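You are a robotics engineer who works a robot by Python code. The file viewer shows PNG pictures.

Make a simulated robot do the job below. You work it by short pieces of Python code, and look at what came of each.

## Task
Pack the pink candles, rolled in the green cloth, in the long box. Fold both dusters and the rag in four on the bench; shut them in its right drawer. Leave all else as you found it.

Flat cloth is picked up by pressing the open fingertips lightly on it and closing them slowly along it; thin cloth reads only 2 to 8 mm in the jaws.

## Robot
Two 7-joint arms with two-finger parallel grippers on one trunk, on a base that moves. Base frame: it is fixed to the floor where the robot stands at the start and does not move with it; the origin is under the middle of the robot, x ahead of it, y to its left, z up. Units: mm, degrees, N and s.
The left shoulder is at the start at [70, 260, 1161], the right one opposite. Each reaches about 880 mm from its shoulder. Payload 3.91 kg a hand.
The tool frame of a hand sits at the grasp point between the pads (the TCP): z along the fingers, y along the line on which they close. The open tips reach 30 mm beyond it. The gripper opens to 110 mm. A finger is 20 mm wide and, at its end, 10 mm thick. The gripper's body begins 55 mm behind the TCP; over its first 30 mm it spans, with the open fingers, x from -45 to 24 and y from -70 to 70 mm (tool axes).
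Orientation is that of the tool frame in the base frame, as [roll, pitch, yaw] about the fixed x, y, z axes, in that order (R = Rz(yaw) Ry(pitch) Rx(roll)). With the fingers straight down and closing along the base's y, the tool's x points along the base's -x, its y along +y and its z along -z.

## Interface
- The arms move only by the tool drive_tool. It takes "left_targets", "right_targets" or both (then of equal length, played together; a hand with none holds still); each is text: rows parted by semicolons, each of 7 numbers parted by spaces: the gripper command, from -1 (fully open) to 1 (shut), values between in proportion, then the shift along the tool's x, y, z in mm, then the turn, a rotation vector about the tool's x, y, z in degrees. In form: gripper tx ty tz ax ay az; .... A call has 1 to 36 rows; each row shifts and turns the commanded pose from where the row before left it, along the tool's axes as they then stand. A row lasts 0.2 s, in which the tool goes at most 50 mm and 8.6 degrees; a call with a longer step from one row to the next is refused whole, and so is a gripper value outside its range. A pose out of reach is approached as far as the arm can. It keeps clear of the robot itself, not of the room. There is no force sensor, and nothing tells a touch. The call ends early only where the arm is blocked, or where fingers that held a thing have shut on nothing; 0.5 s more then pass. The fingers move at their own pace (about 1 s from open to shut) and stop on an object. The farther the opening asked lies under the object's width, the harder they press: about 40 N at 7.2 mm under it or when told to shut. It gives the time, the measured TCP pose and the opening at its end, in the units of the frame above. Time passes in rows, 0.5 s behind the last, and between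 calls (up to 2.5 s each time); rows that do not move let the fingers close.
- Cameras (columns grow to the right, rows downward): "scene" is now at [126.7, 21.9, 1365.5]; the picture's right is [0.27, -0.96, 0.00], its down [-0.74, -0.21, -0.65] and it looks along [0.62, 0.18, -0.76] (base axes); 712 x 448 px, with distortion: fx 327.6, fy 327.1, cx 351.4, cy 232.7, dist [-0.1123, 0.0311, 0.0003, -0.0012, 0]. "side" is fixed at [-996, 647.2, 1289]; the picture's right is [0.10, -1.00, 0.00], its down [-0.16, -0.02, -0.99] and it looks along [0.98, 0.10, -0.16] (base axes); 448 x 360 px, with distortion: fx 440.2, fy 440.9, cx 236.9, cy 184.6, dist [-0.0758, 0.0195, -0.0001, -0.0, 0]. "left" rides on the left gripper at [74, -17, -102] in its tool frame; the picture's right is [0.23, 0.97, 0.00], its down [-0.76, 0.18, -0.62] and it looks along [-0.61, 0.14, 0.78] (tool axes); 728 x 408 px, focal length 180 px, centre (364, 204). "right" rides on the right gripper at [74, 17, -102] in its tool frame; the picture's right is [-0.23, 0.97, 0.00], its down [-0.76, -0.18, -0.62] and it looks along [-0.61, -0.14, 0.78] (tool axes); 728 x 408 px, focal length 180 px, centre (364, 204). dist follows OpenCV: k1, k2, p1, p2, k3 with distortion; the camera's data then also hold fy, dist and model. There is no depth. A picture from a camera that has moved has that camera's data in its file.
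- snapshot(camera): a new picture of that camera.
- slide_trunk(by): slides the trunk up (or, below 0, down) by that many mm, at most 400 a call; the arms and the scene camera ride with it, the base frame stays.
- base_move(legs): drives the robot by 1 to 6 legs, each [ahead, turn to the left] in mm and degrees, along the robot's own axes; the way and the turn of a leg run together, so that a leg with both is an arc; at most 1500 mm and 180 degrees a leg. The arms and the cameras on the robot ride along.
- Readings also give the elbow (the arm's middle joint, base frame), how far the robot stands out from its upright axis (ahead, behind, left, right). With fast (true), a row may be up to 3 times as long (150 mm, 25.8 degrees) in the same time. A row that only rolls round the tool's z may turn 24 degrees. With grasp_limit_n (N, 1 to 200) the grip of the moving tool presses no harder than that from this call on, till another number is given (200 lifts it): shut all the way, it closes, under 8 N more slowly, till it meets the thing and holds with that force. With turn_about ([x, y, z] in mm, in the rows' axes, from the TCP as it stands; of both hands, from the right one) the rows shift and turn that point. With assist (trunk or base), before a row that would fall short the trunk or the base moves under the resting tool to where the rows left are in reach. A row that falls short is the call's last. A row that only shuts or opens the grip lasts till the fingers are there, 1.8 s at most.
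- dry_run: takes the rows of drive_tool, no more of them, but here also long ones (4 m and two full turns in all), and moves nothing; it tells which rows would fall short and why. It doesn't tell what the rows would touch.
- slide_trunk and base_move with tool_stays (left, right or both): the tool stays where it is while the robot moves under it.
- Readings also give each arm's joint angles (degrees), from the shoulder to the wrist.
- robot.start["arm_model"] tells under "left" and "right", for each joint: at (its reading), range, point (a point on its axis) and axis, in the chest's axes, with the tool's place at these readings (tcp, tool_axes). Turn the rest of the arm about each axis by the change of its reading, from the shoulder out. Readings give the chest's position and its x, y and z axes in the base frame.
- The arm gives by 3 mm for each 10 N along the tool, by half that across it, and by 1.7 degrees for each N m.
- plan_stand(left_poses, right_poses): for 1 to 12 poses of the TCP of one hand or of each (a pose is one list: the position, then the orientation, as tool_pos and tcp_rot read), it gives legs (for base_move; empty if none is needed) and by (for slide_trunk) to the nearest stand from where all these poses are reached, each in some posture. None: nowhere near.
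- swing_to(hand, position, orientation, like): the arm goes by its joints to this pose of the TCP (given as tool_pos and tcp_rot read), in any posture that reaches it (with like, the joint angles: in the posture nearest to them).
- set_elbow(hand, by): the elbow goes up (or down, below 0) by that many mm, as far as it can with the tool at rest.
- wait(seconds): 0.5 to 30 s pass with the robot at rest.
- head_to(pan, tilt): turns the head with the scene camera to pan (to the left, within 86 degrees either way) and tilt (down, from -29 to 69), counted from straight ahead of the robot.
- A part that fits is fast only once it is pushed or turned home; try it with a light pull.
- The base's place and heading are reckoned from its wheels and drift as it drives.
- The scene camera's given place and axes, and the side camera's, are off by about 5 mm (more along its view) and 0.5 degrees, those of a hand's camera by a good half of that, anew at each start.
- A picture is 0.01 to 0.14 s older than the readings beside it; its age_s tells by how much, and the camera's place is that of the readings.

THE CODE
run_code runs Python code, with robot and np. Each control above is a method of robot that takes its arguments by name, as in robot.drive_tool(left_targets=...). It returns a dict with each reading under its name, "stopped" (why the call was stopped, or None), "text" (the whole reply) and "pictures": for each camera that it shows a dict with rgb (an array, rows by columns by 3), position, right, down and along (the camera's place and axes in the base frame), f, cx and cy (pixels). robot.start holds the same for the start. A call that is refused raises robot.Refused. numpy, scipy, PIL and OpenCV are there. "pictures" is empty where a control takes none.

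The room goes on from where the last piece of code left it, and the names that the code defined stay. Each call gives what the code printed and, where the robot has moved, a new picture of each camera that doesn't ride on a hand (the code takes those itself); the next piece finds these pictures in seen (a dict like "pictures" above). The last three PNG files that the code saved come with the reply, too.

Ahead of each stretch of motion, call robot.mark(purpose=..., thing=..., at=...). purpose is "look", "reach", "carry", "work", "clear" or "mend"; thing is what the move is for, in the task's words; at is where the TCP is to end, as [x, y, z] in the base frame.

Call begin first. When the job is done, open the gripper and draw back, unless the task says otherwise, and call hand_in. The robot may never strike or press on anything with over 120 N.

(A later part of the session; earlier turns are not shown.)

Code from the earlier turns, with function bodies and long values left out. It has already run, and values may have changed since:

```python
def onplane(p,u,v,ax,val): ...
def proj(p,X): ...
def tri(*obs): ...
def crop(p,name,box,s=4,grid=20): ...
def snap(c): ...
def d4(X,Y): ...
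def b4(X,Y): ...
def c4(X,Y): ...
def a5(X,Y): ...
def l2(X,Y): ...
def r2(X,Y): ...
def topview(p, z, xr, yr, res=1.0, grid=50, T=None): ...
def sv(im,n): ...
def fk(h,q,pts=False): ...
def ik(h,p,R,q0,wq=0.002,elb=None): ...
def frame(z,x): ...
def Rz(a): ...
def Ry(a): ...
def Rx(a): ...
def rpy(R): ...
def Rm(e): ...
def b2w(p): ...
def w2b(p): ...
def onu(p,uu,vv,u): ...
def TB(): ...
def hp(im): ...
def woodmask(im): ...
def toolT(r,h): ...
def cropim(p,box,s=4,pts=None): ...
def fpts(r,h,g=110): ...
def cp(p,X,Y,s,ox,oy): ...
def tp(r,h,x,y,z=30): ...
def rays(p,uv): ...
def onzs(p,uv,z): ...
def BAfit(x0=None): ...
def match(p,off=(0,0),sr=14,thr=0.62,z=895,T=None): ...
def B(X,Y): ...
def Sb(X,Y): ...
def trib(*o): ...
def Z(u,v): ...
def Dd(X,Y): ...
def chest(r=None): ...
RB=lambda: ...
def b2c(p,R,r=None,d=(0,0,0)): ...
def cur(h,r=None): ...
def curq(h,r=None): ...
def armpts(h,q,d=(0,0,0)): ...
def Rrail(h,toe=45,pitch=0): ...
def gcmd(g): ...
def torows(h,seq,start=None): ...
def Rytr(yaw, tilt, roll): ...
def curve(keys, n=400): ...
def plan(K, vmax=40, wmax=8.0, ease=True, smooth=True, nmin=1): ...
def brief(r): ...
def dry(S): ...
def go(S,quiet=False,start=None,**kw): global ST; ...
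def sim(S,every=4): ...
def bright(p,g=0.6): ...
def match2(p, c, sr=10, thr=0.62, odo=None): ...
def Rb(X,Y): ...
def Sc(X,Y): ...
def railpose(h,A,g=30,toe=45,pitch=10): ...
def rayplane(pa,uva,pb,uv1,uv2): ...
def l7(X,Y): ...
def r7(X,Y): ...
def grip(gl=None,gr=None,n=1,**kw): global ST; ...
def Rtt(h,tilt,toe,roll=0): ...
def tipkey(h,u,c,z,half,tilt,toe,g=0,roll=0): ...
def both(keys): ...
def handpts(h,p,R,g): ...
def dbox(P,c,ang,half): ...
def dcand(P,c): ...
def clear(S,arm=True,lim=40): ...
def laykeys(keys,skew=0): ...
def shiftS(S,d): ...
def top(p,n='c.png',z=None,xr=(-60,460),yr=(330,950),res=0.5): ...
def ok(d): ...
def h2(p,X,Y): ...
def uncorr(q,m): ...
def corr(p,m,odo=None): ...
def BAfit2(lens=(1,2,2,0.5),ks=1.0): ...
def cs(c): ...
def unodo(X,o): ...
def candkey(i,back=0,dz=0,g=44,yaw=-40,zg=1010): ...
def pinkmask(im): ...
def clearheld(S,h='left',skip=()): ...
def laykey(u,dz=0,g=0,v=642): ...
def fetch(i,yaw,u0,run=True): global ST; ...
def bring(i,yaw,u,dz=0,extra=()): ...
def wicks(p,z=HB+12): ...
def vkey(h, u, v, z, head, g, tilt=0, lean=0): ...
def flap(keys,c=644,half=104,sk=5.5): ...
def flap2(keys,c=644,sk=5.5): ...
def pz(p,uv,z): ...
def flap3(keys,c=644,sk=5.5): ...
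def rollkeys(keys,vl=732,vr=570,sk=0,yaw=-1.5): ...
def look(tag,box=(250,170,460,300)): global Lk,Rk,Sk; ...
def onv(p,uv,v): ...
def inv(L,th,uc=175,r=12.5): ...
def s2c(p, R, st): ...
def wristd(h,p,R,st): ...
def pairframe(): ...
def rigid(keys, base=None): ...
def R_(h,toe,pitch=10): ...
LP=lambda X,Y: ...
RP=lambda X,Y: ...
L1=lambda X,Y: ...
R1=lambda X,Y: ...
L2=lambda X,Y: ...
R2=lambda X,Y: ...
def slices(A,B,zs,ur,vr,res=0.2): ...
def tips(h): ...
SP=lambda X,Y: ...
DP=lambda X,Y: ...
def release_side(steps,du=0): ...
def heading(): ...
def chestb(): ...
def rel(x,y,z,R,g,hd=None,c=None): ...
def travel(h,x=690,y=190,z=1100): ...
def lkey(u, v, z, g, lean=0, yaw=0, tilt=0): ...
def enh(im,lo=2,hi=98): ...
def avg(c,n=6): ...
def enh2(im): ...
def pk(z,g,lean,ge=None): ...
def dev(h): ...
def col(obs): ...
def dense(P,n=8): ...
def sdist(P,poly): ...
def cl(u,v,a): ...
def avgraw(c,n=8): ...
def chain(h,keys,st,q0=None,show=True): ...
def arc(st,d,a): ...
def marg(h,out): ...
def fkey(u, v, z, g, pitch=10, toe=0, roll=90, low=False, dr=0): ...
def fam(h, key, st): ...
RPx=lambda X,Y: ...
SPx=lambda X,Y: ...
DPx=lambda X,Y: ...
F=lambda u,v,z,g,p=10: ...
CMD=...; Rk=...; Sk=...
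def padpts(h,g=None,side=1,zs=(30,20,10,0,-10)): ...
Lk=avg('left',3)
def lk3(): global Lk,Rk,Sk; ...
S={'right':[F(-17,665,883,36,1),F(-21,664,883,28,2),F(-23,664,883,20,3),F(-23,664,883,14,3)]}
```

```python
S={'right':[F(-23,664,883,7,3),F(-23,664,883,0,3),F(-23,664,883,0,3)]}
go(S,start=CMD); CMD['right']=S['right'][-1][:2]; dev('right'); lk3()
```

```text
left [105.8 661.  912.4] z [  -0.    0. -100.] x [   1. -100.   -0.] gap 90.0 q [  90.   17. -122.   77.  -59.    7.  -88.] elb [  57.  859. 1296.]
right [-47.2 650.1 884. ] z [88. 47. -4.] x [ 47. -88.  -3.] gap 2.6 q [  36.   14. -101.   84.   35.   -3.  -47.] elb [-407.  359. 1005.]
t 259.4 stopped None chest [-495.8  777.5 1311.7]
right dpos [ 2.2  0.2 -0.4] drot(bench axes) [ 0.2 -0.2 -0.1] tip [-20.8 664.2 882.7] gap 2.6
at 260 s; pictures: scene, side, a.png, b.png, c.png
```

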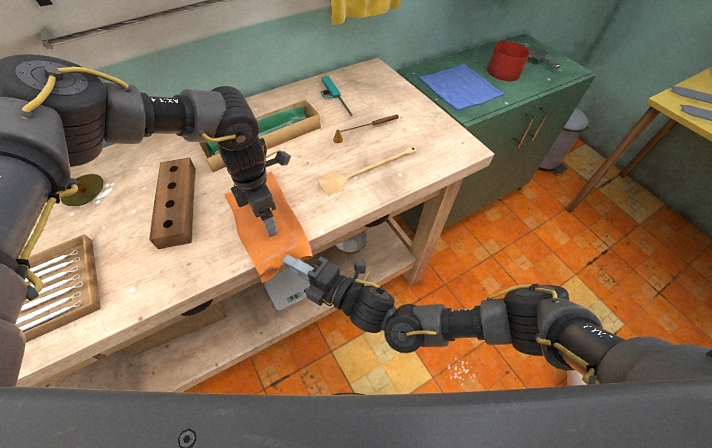

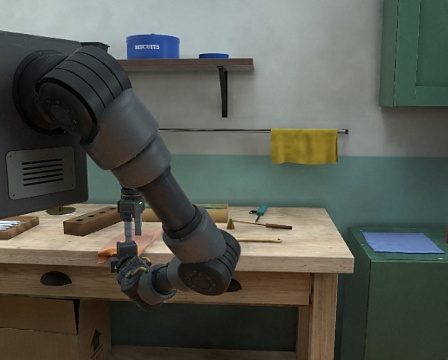

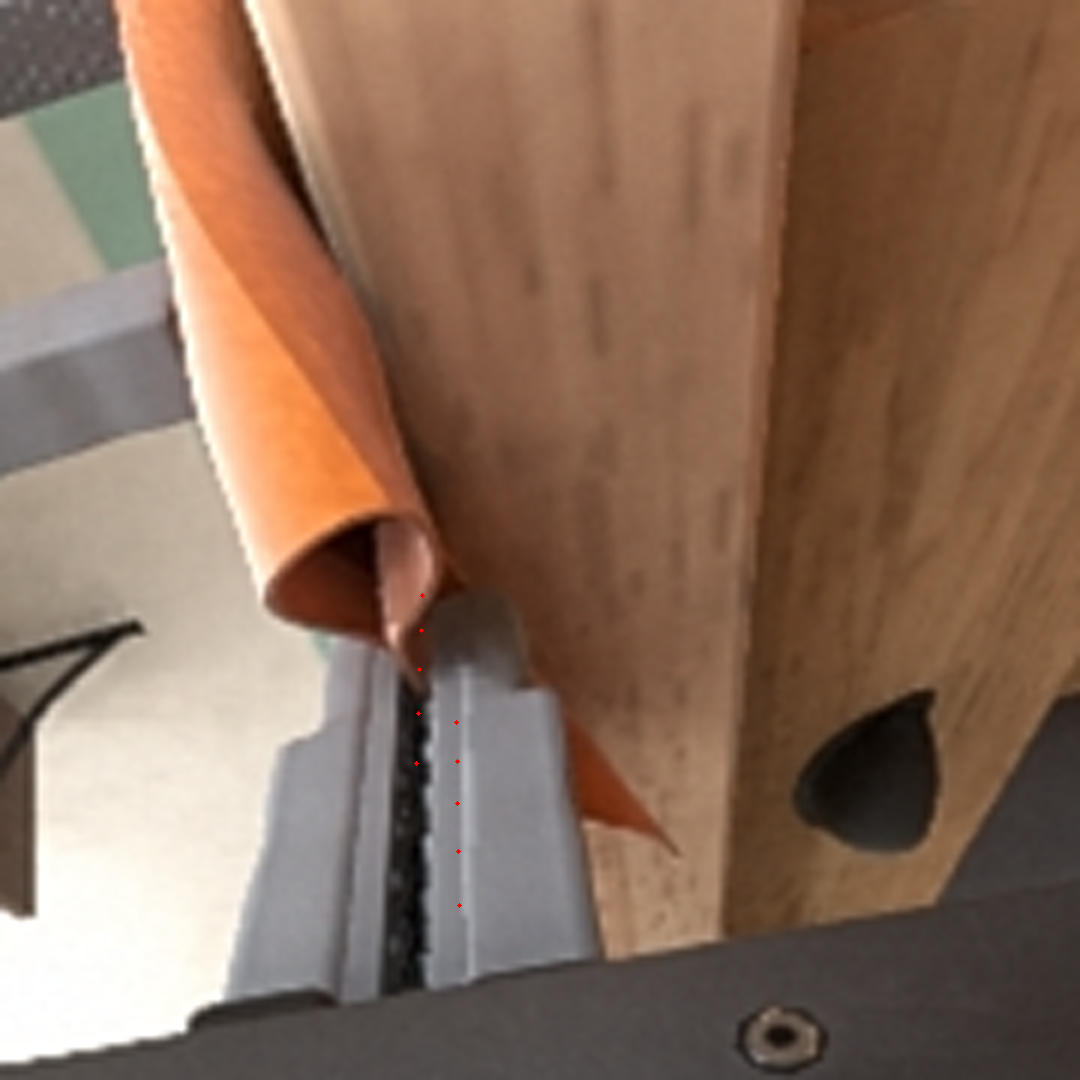

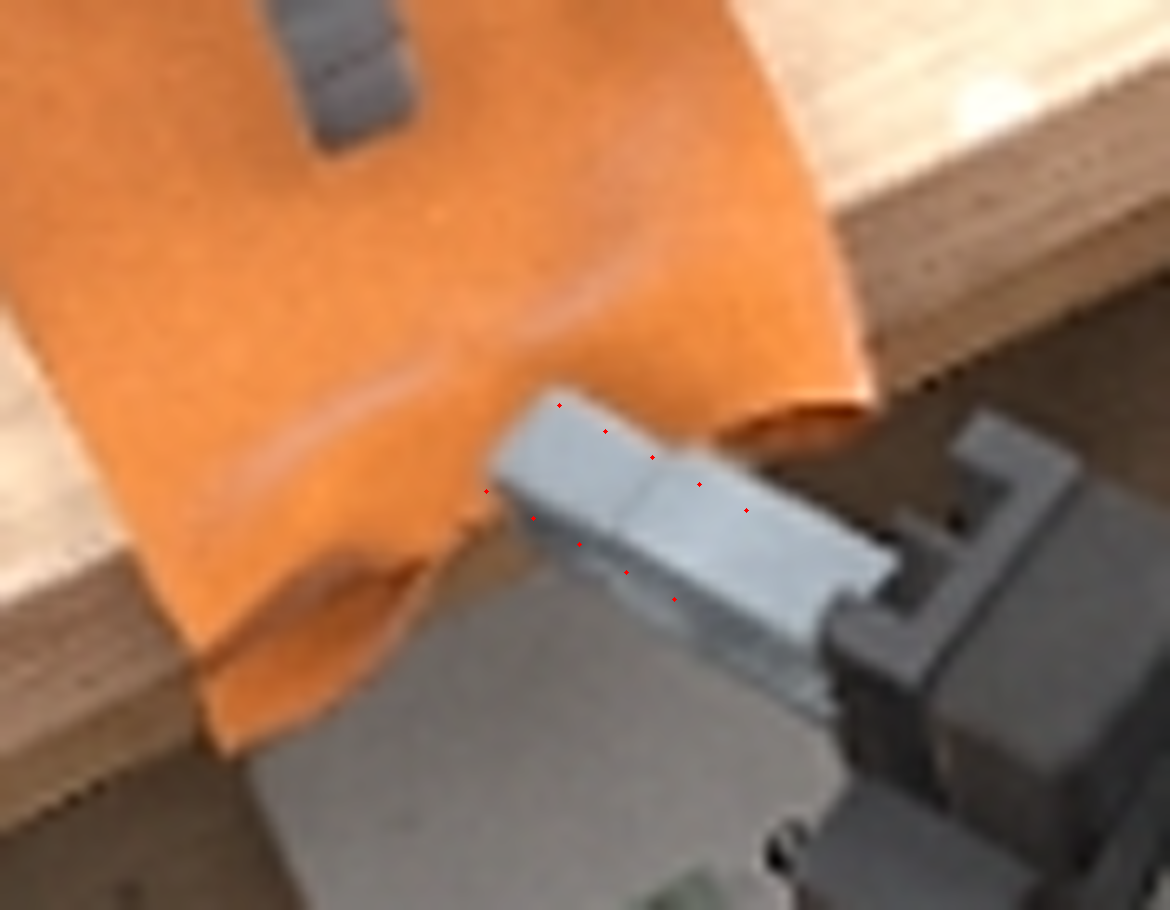

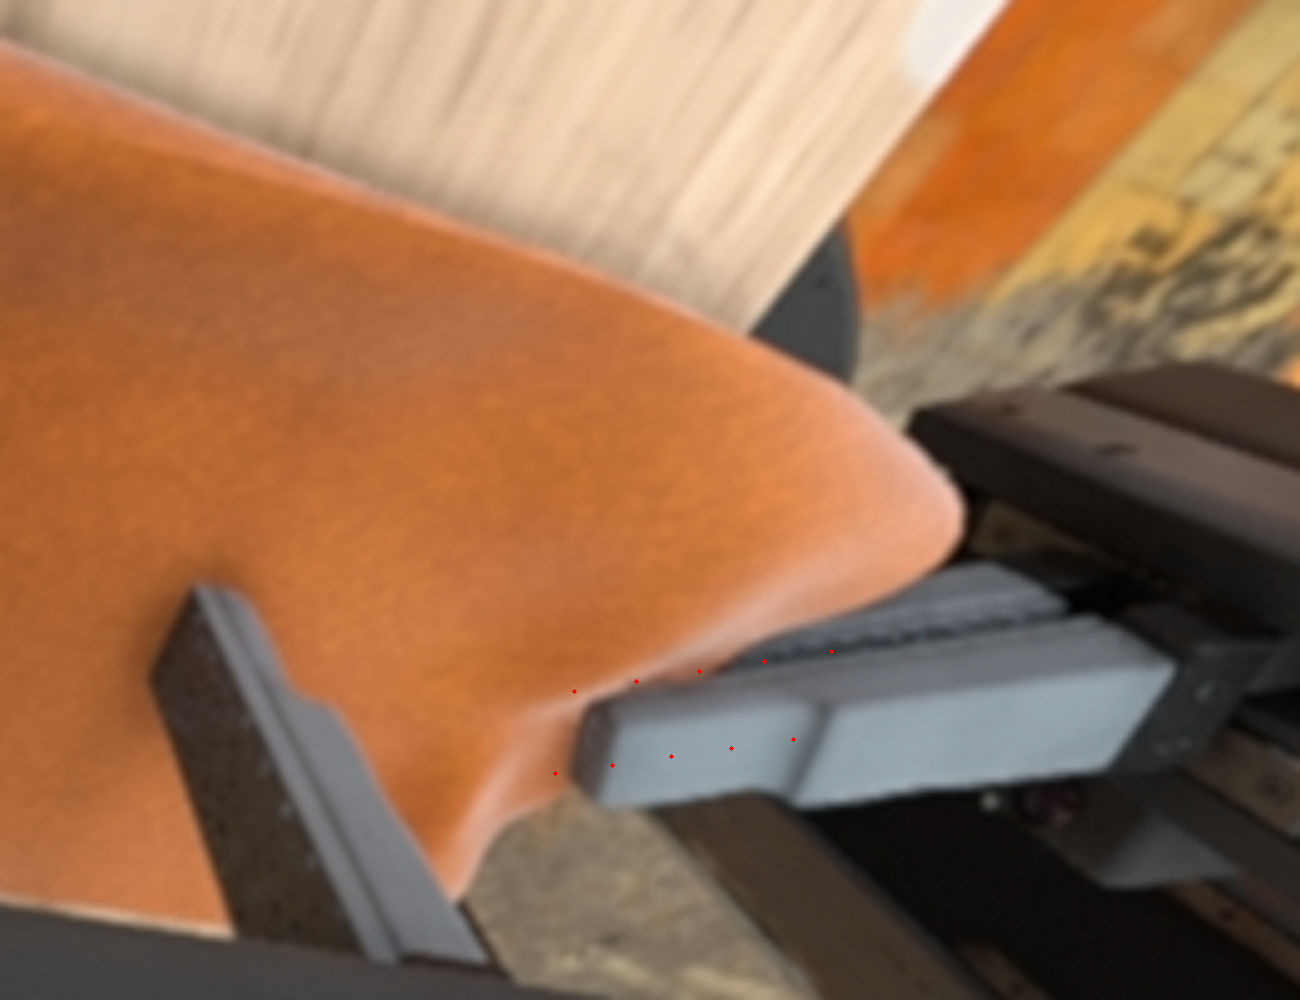

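```python
G=lambda u,z,p,g=0,v=664: fkey(u,v,z,g,p,28)
K={'left':[lkey(108,662,915,80,0,-90),lkey(115,720,965,60,0,-82),lkey(120,800,985,50,0,-70),lkey(120,850,990,50,0,-62)],
   'right':[G(-23,884,3),G(-34,930,12),G(-48,1030,28),G(-54,1112,38)]}
S=plan(K,30,7); d=dry(S); clear(S)
def hd(S):
    print('hand-hand',[round(float(np.min(np.linalg.norm(handpts('left',*a)[:,None]-handpts('right',*b)[None],axis=2)))) for a,b in zip(S['left'],S['right'])])
hd(S)
if ok(d['text']):
    robot.mark(purpose='work',thing='orange duster (second fold)',at=b2w([-10,650,900]).tolist())
    go(S,start=CMD); CMD={h:S[h][-1][:2] for h in S}
    Rk=avg('right',2); Sk=avg('scene',2); Lk=avg('left',2); Sd=avg('side',3)
    sv(np.vstack([cropim(Rk,(0,0,728,408),2),cropim(Lk,(0,0,728,408),2)]),'a.png'); crop(Sk,'b.png',(160,100,400,320),5,20); crop(Sd,'c.png',(50,130,220,300),6,10)
```

```text
12 rows: every row is in reach
left {'bench': (17.7, 0)} ikerr 0.0 qmin [  92.   18. -122.   78.  -69.    5.  -88.] qmax [ 105.   48. -119.  105.  -60.    9.  -67.]
right {'bench': (17.1, 0)} ikerr 0.0 qmin [  36.   14. -101.   84.  -39.  -49.  -47.] qmax [ 88.  20. -94. 126.  35.  -3.  47.]
hand-hand [68, 85, 97, 110, 124, 134, 140, 145, 152, 164, 176, 180]
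left [ 119.3  850.8 1022.4] z [  -0.    0. -100.] x [ 47. -88.  -0.] gap 50.4 q [ 105.   48. -120.  105.  -69.    5.  -66.] elb [  57. 1063. 1369.]
right [ -73.2  649.3 1128.1] z [ 70.  47. -54.] x [ 37. -88. -29.] gap 2.6 q [ 86.  14. -93. 126. -40. -42.  46.] elb [-272.  275. 1288.]
t 262.4 stopped None chest [-495.6  777.8 1311.9]
at 263 s; pictures: scene, side, a.png, b.png, c.png
```

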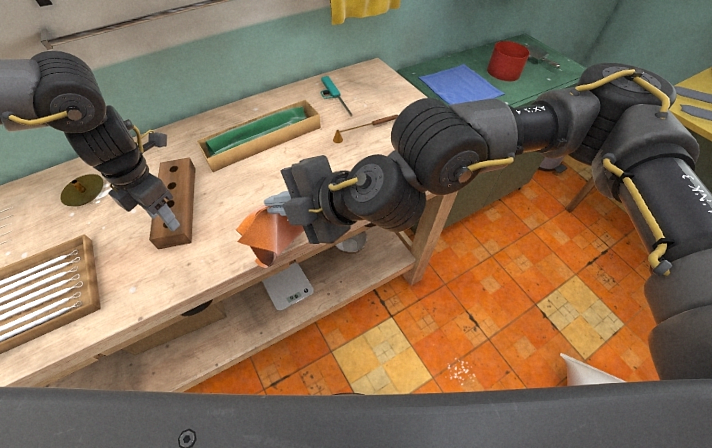

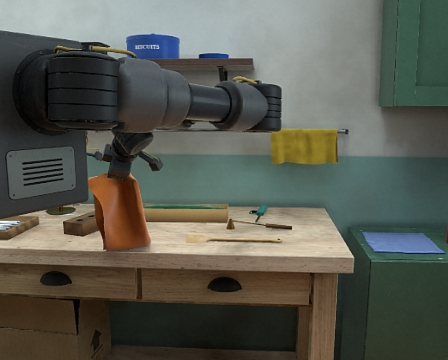

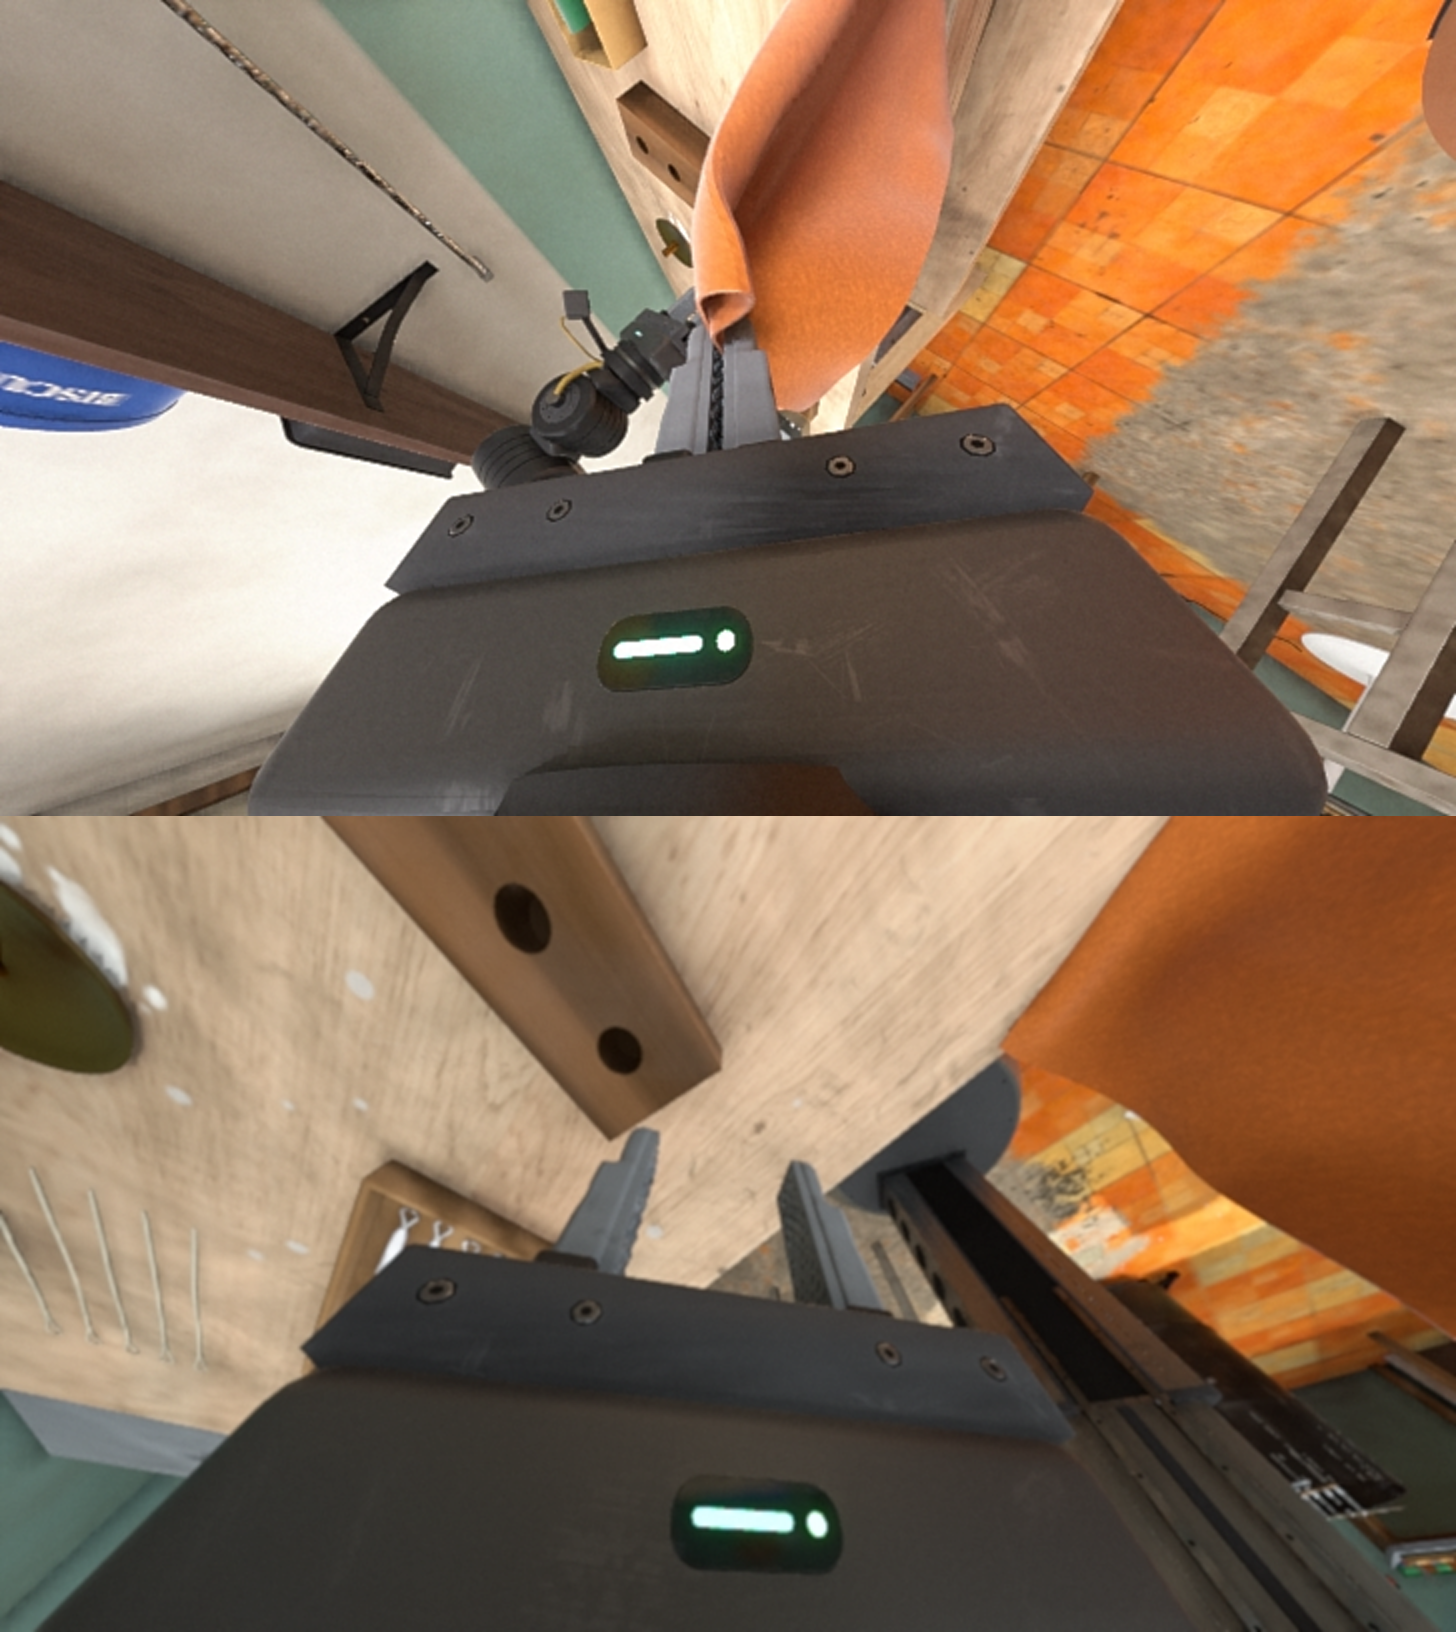

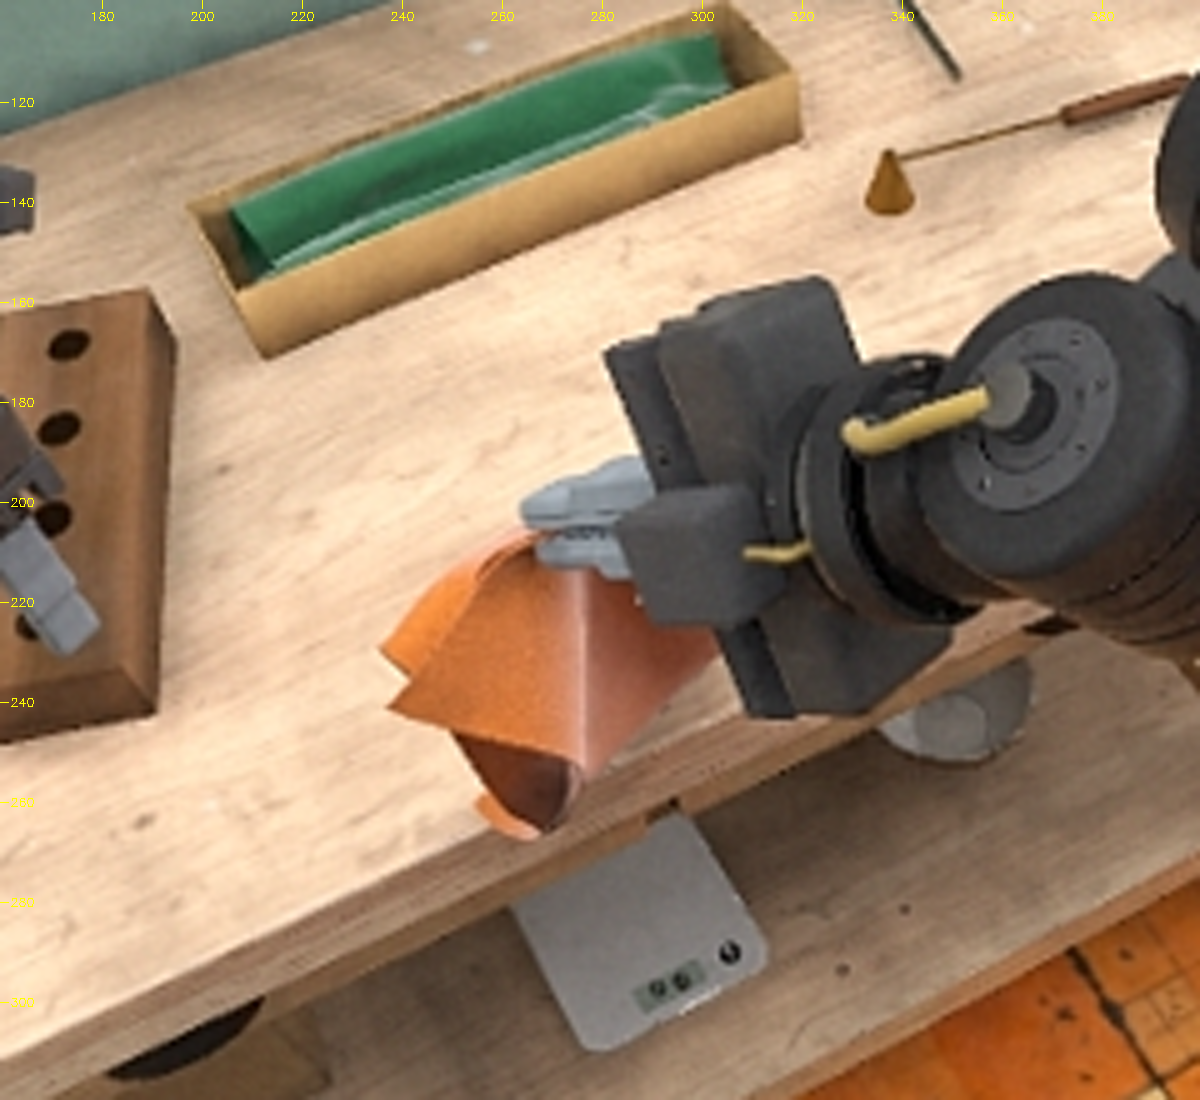

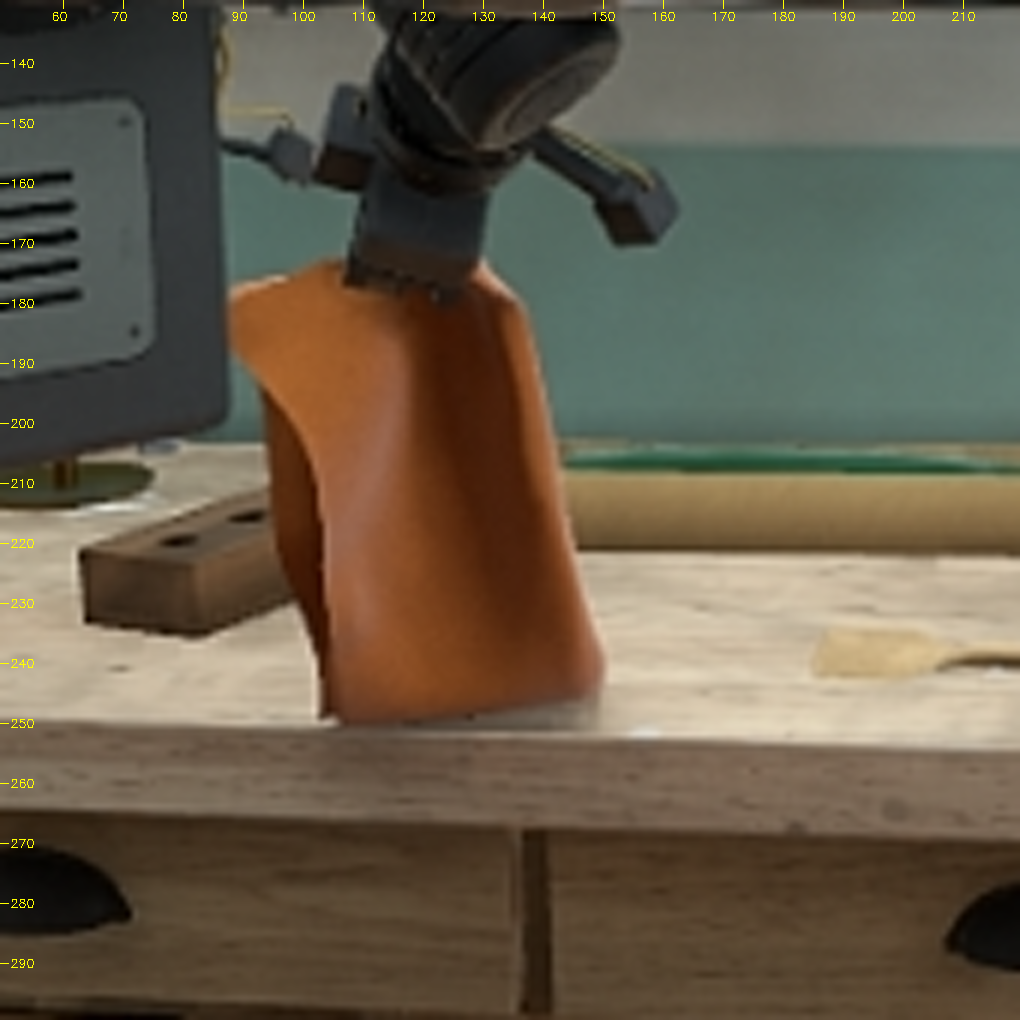

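```python
S=plan({'right':[G(-85,1122,42),G(-105,1118,45),G(-100,1095,48)]},22,6); d=dry(S); clear(S)
def lk4(sb=(160,100,400,320),db=(50,130,220,300)):
    global Rk,Sk,Lk,Sd
    Rk=avg('right',2); Sk=avg('scene',2); Lk=avg('left',2); Sd=avg('side',3)
    sv(np.vstack([cropim(Rk,(0,0,728,408),2),cropim(Lk,(0,0,728,408),2)]),'a.png'); crop(Sk,'b.png',sb,5,20); crop(Sd,'c.png',db,6,10)
if ok(d['text']):
    go(S,start=CMD); CMD['right']=S['right'][-1][:2]; lk4()
```

```text
5 rows: every row is in reach
right {} ikerr 0.0 qmin [ 89.  13. -96. 128. -48. -41.  51.] qmax [ 95.  14. -93. 134. -42. -37.  66.]
left [ 119.2  850.6 1022.4] z [  -0.    0. -100.] x [ 47. -88.  -0.] gap 50.4 q [ 105.   48. -120.  105.  -69.    5.  -66.] elb [  58. 1062. 1369.]
right [-115.8  650.3 1113.3] z [ 59.  47. -66.] x [ 31. -88. -35.] gap 2.6 q [ 91.  13. -95. 131. -48. -37.  64.] elb [-265.  283. 1317.]
t 264.1 stopped None chest [-495.7  777.8 1311.9]
at 265 s; pictures: scene, side, a.png, b.png, c.png
```

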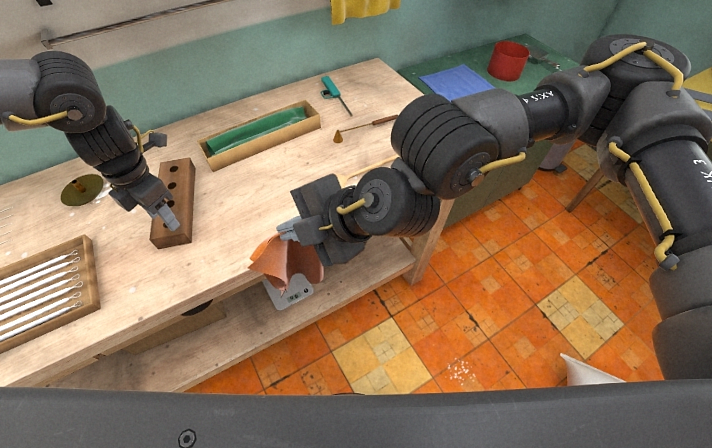

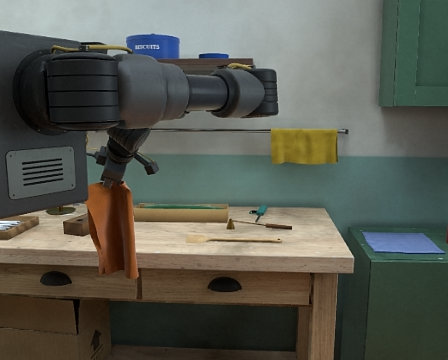

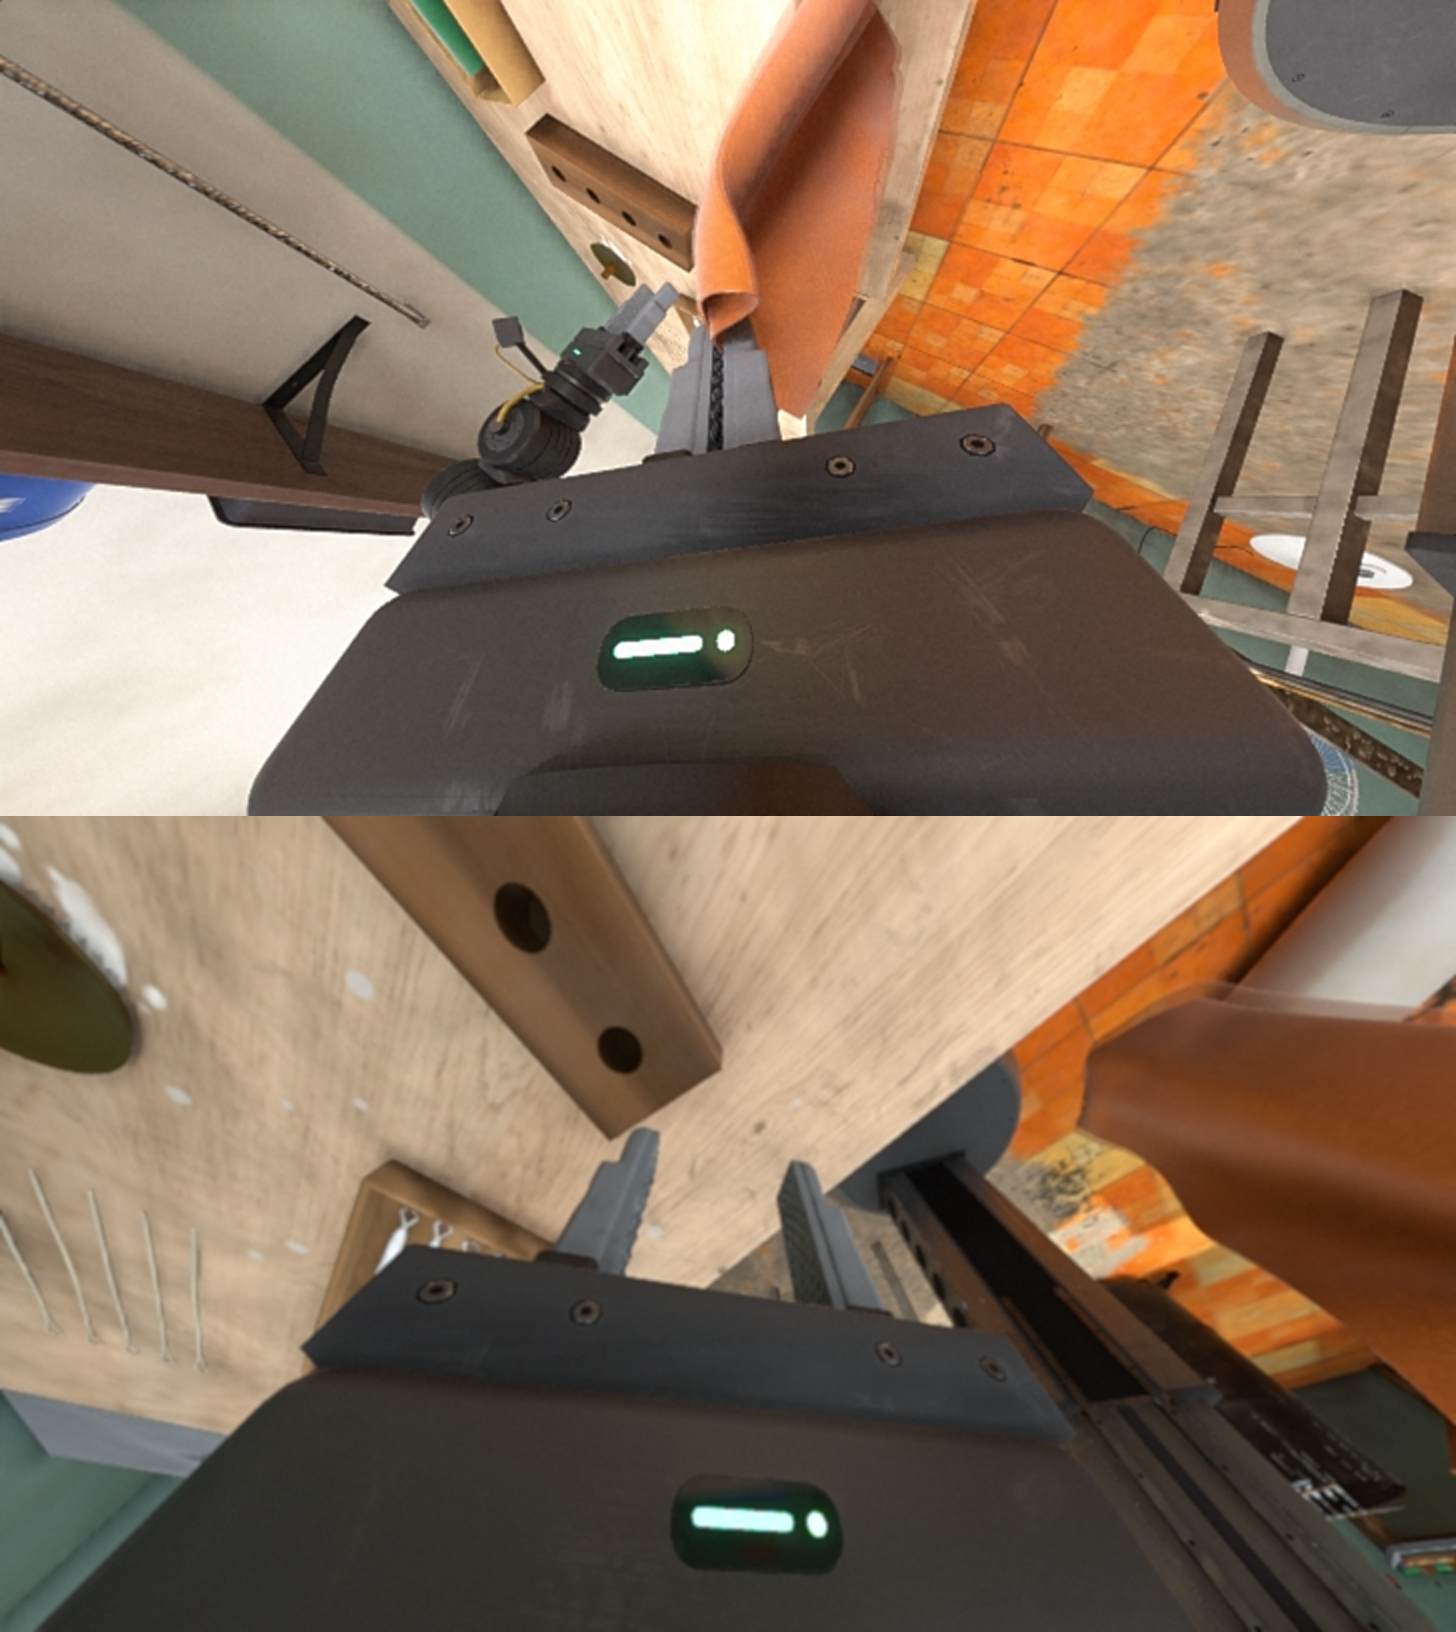

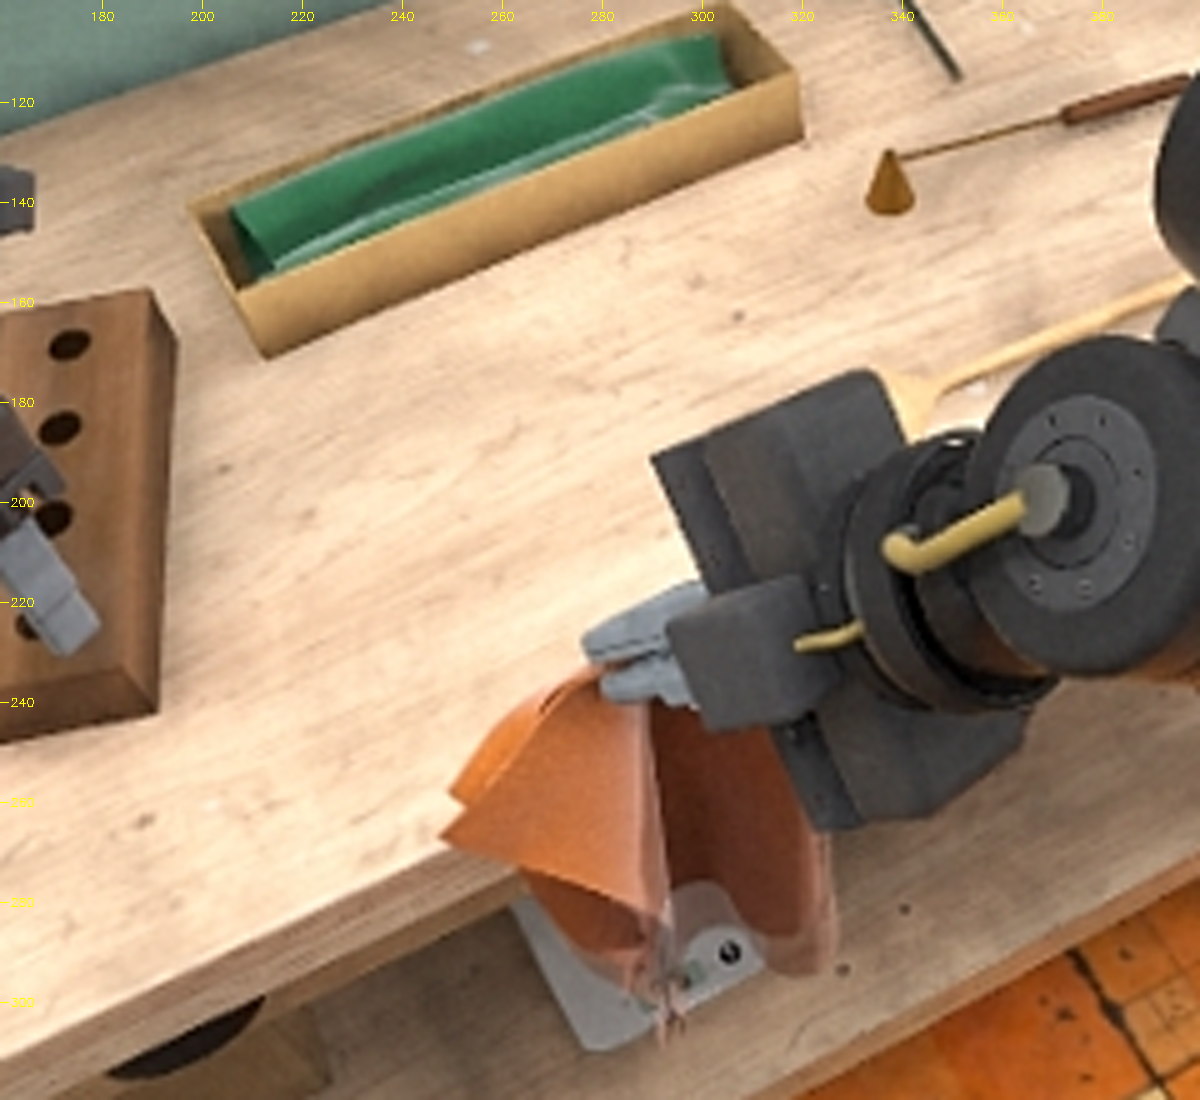

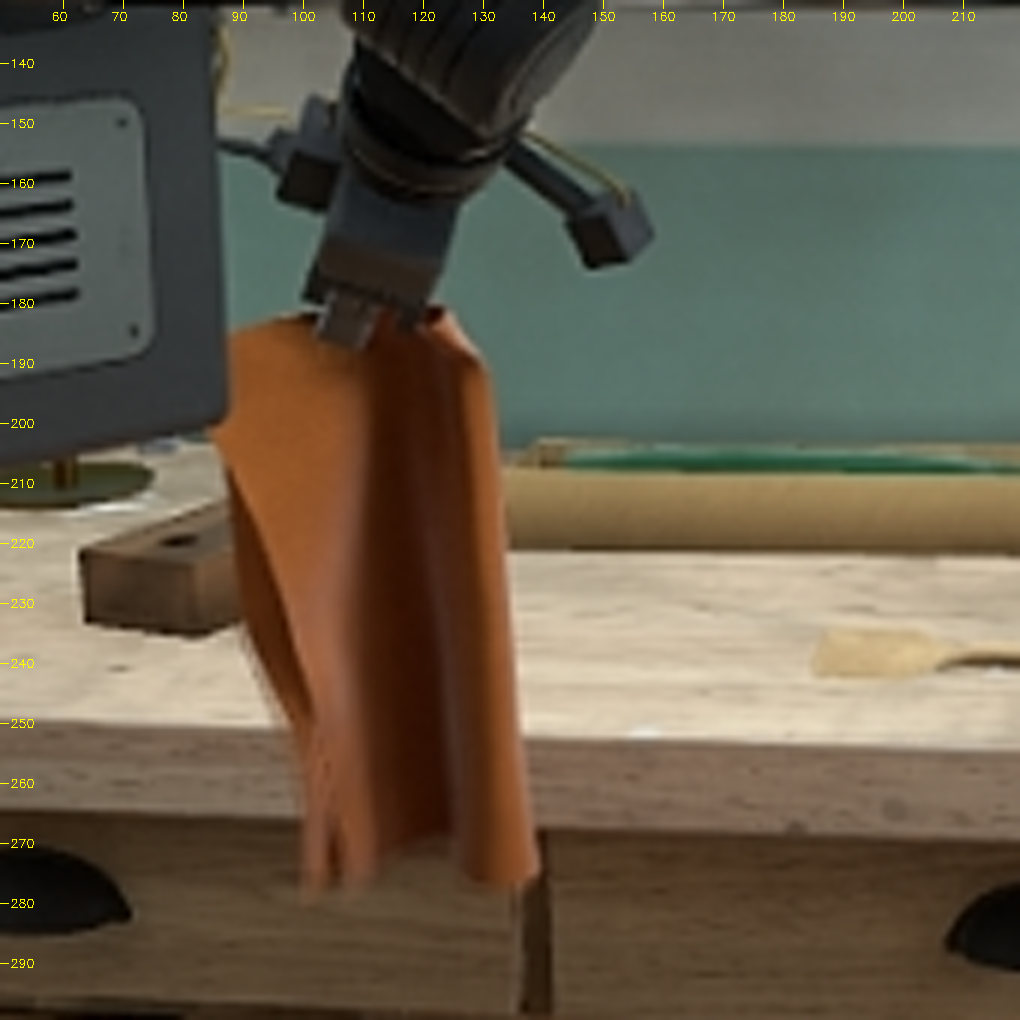

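```python
S=plan({'right':[G(-40,1085,50),G(40,1066,54),G(100,1035,58),G(145,995,62)]},26,6); d=dry(S); clear(S)
if ok(d['text']):
    go(S,start=CMD); CMD['right']=S['right'][-1][:2]; lk4((160,100,400,320),(80,140,230,290))
```

```text
12 rows: every row is in reach
right {} ikerr 0.0 qmin [  84.  -13. -101.   50.  -48.  -35.   31.] qmax [ 91.  13. -94. 128. -41.  11.  61.]
left [ 119.2  850.6 1022.5] z [  -0.    0. -100.] x [ 47. -88.  -0.] gap 50.4 q [ 106.   48. -120.  105.  -70.    5.  -66.] elb [  57. 1063. 1367.]
right [ 134.7  649.8 1017.4] z [ 42.  47. -78.] x [ 22. -88. -41.] gap 2.6 q [  84.  -13. -100.   49.  -42.   11.   30.] elb [-195.  439. 1267.]
t 270.9 stopped None chest [-495.8  777.7 1308.7]
at 271 s; pictures: scene, side, a.png, b.png, c.png
```

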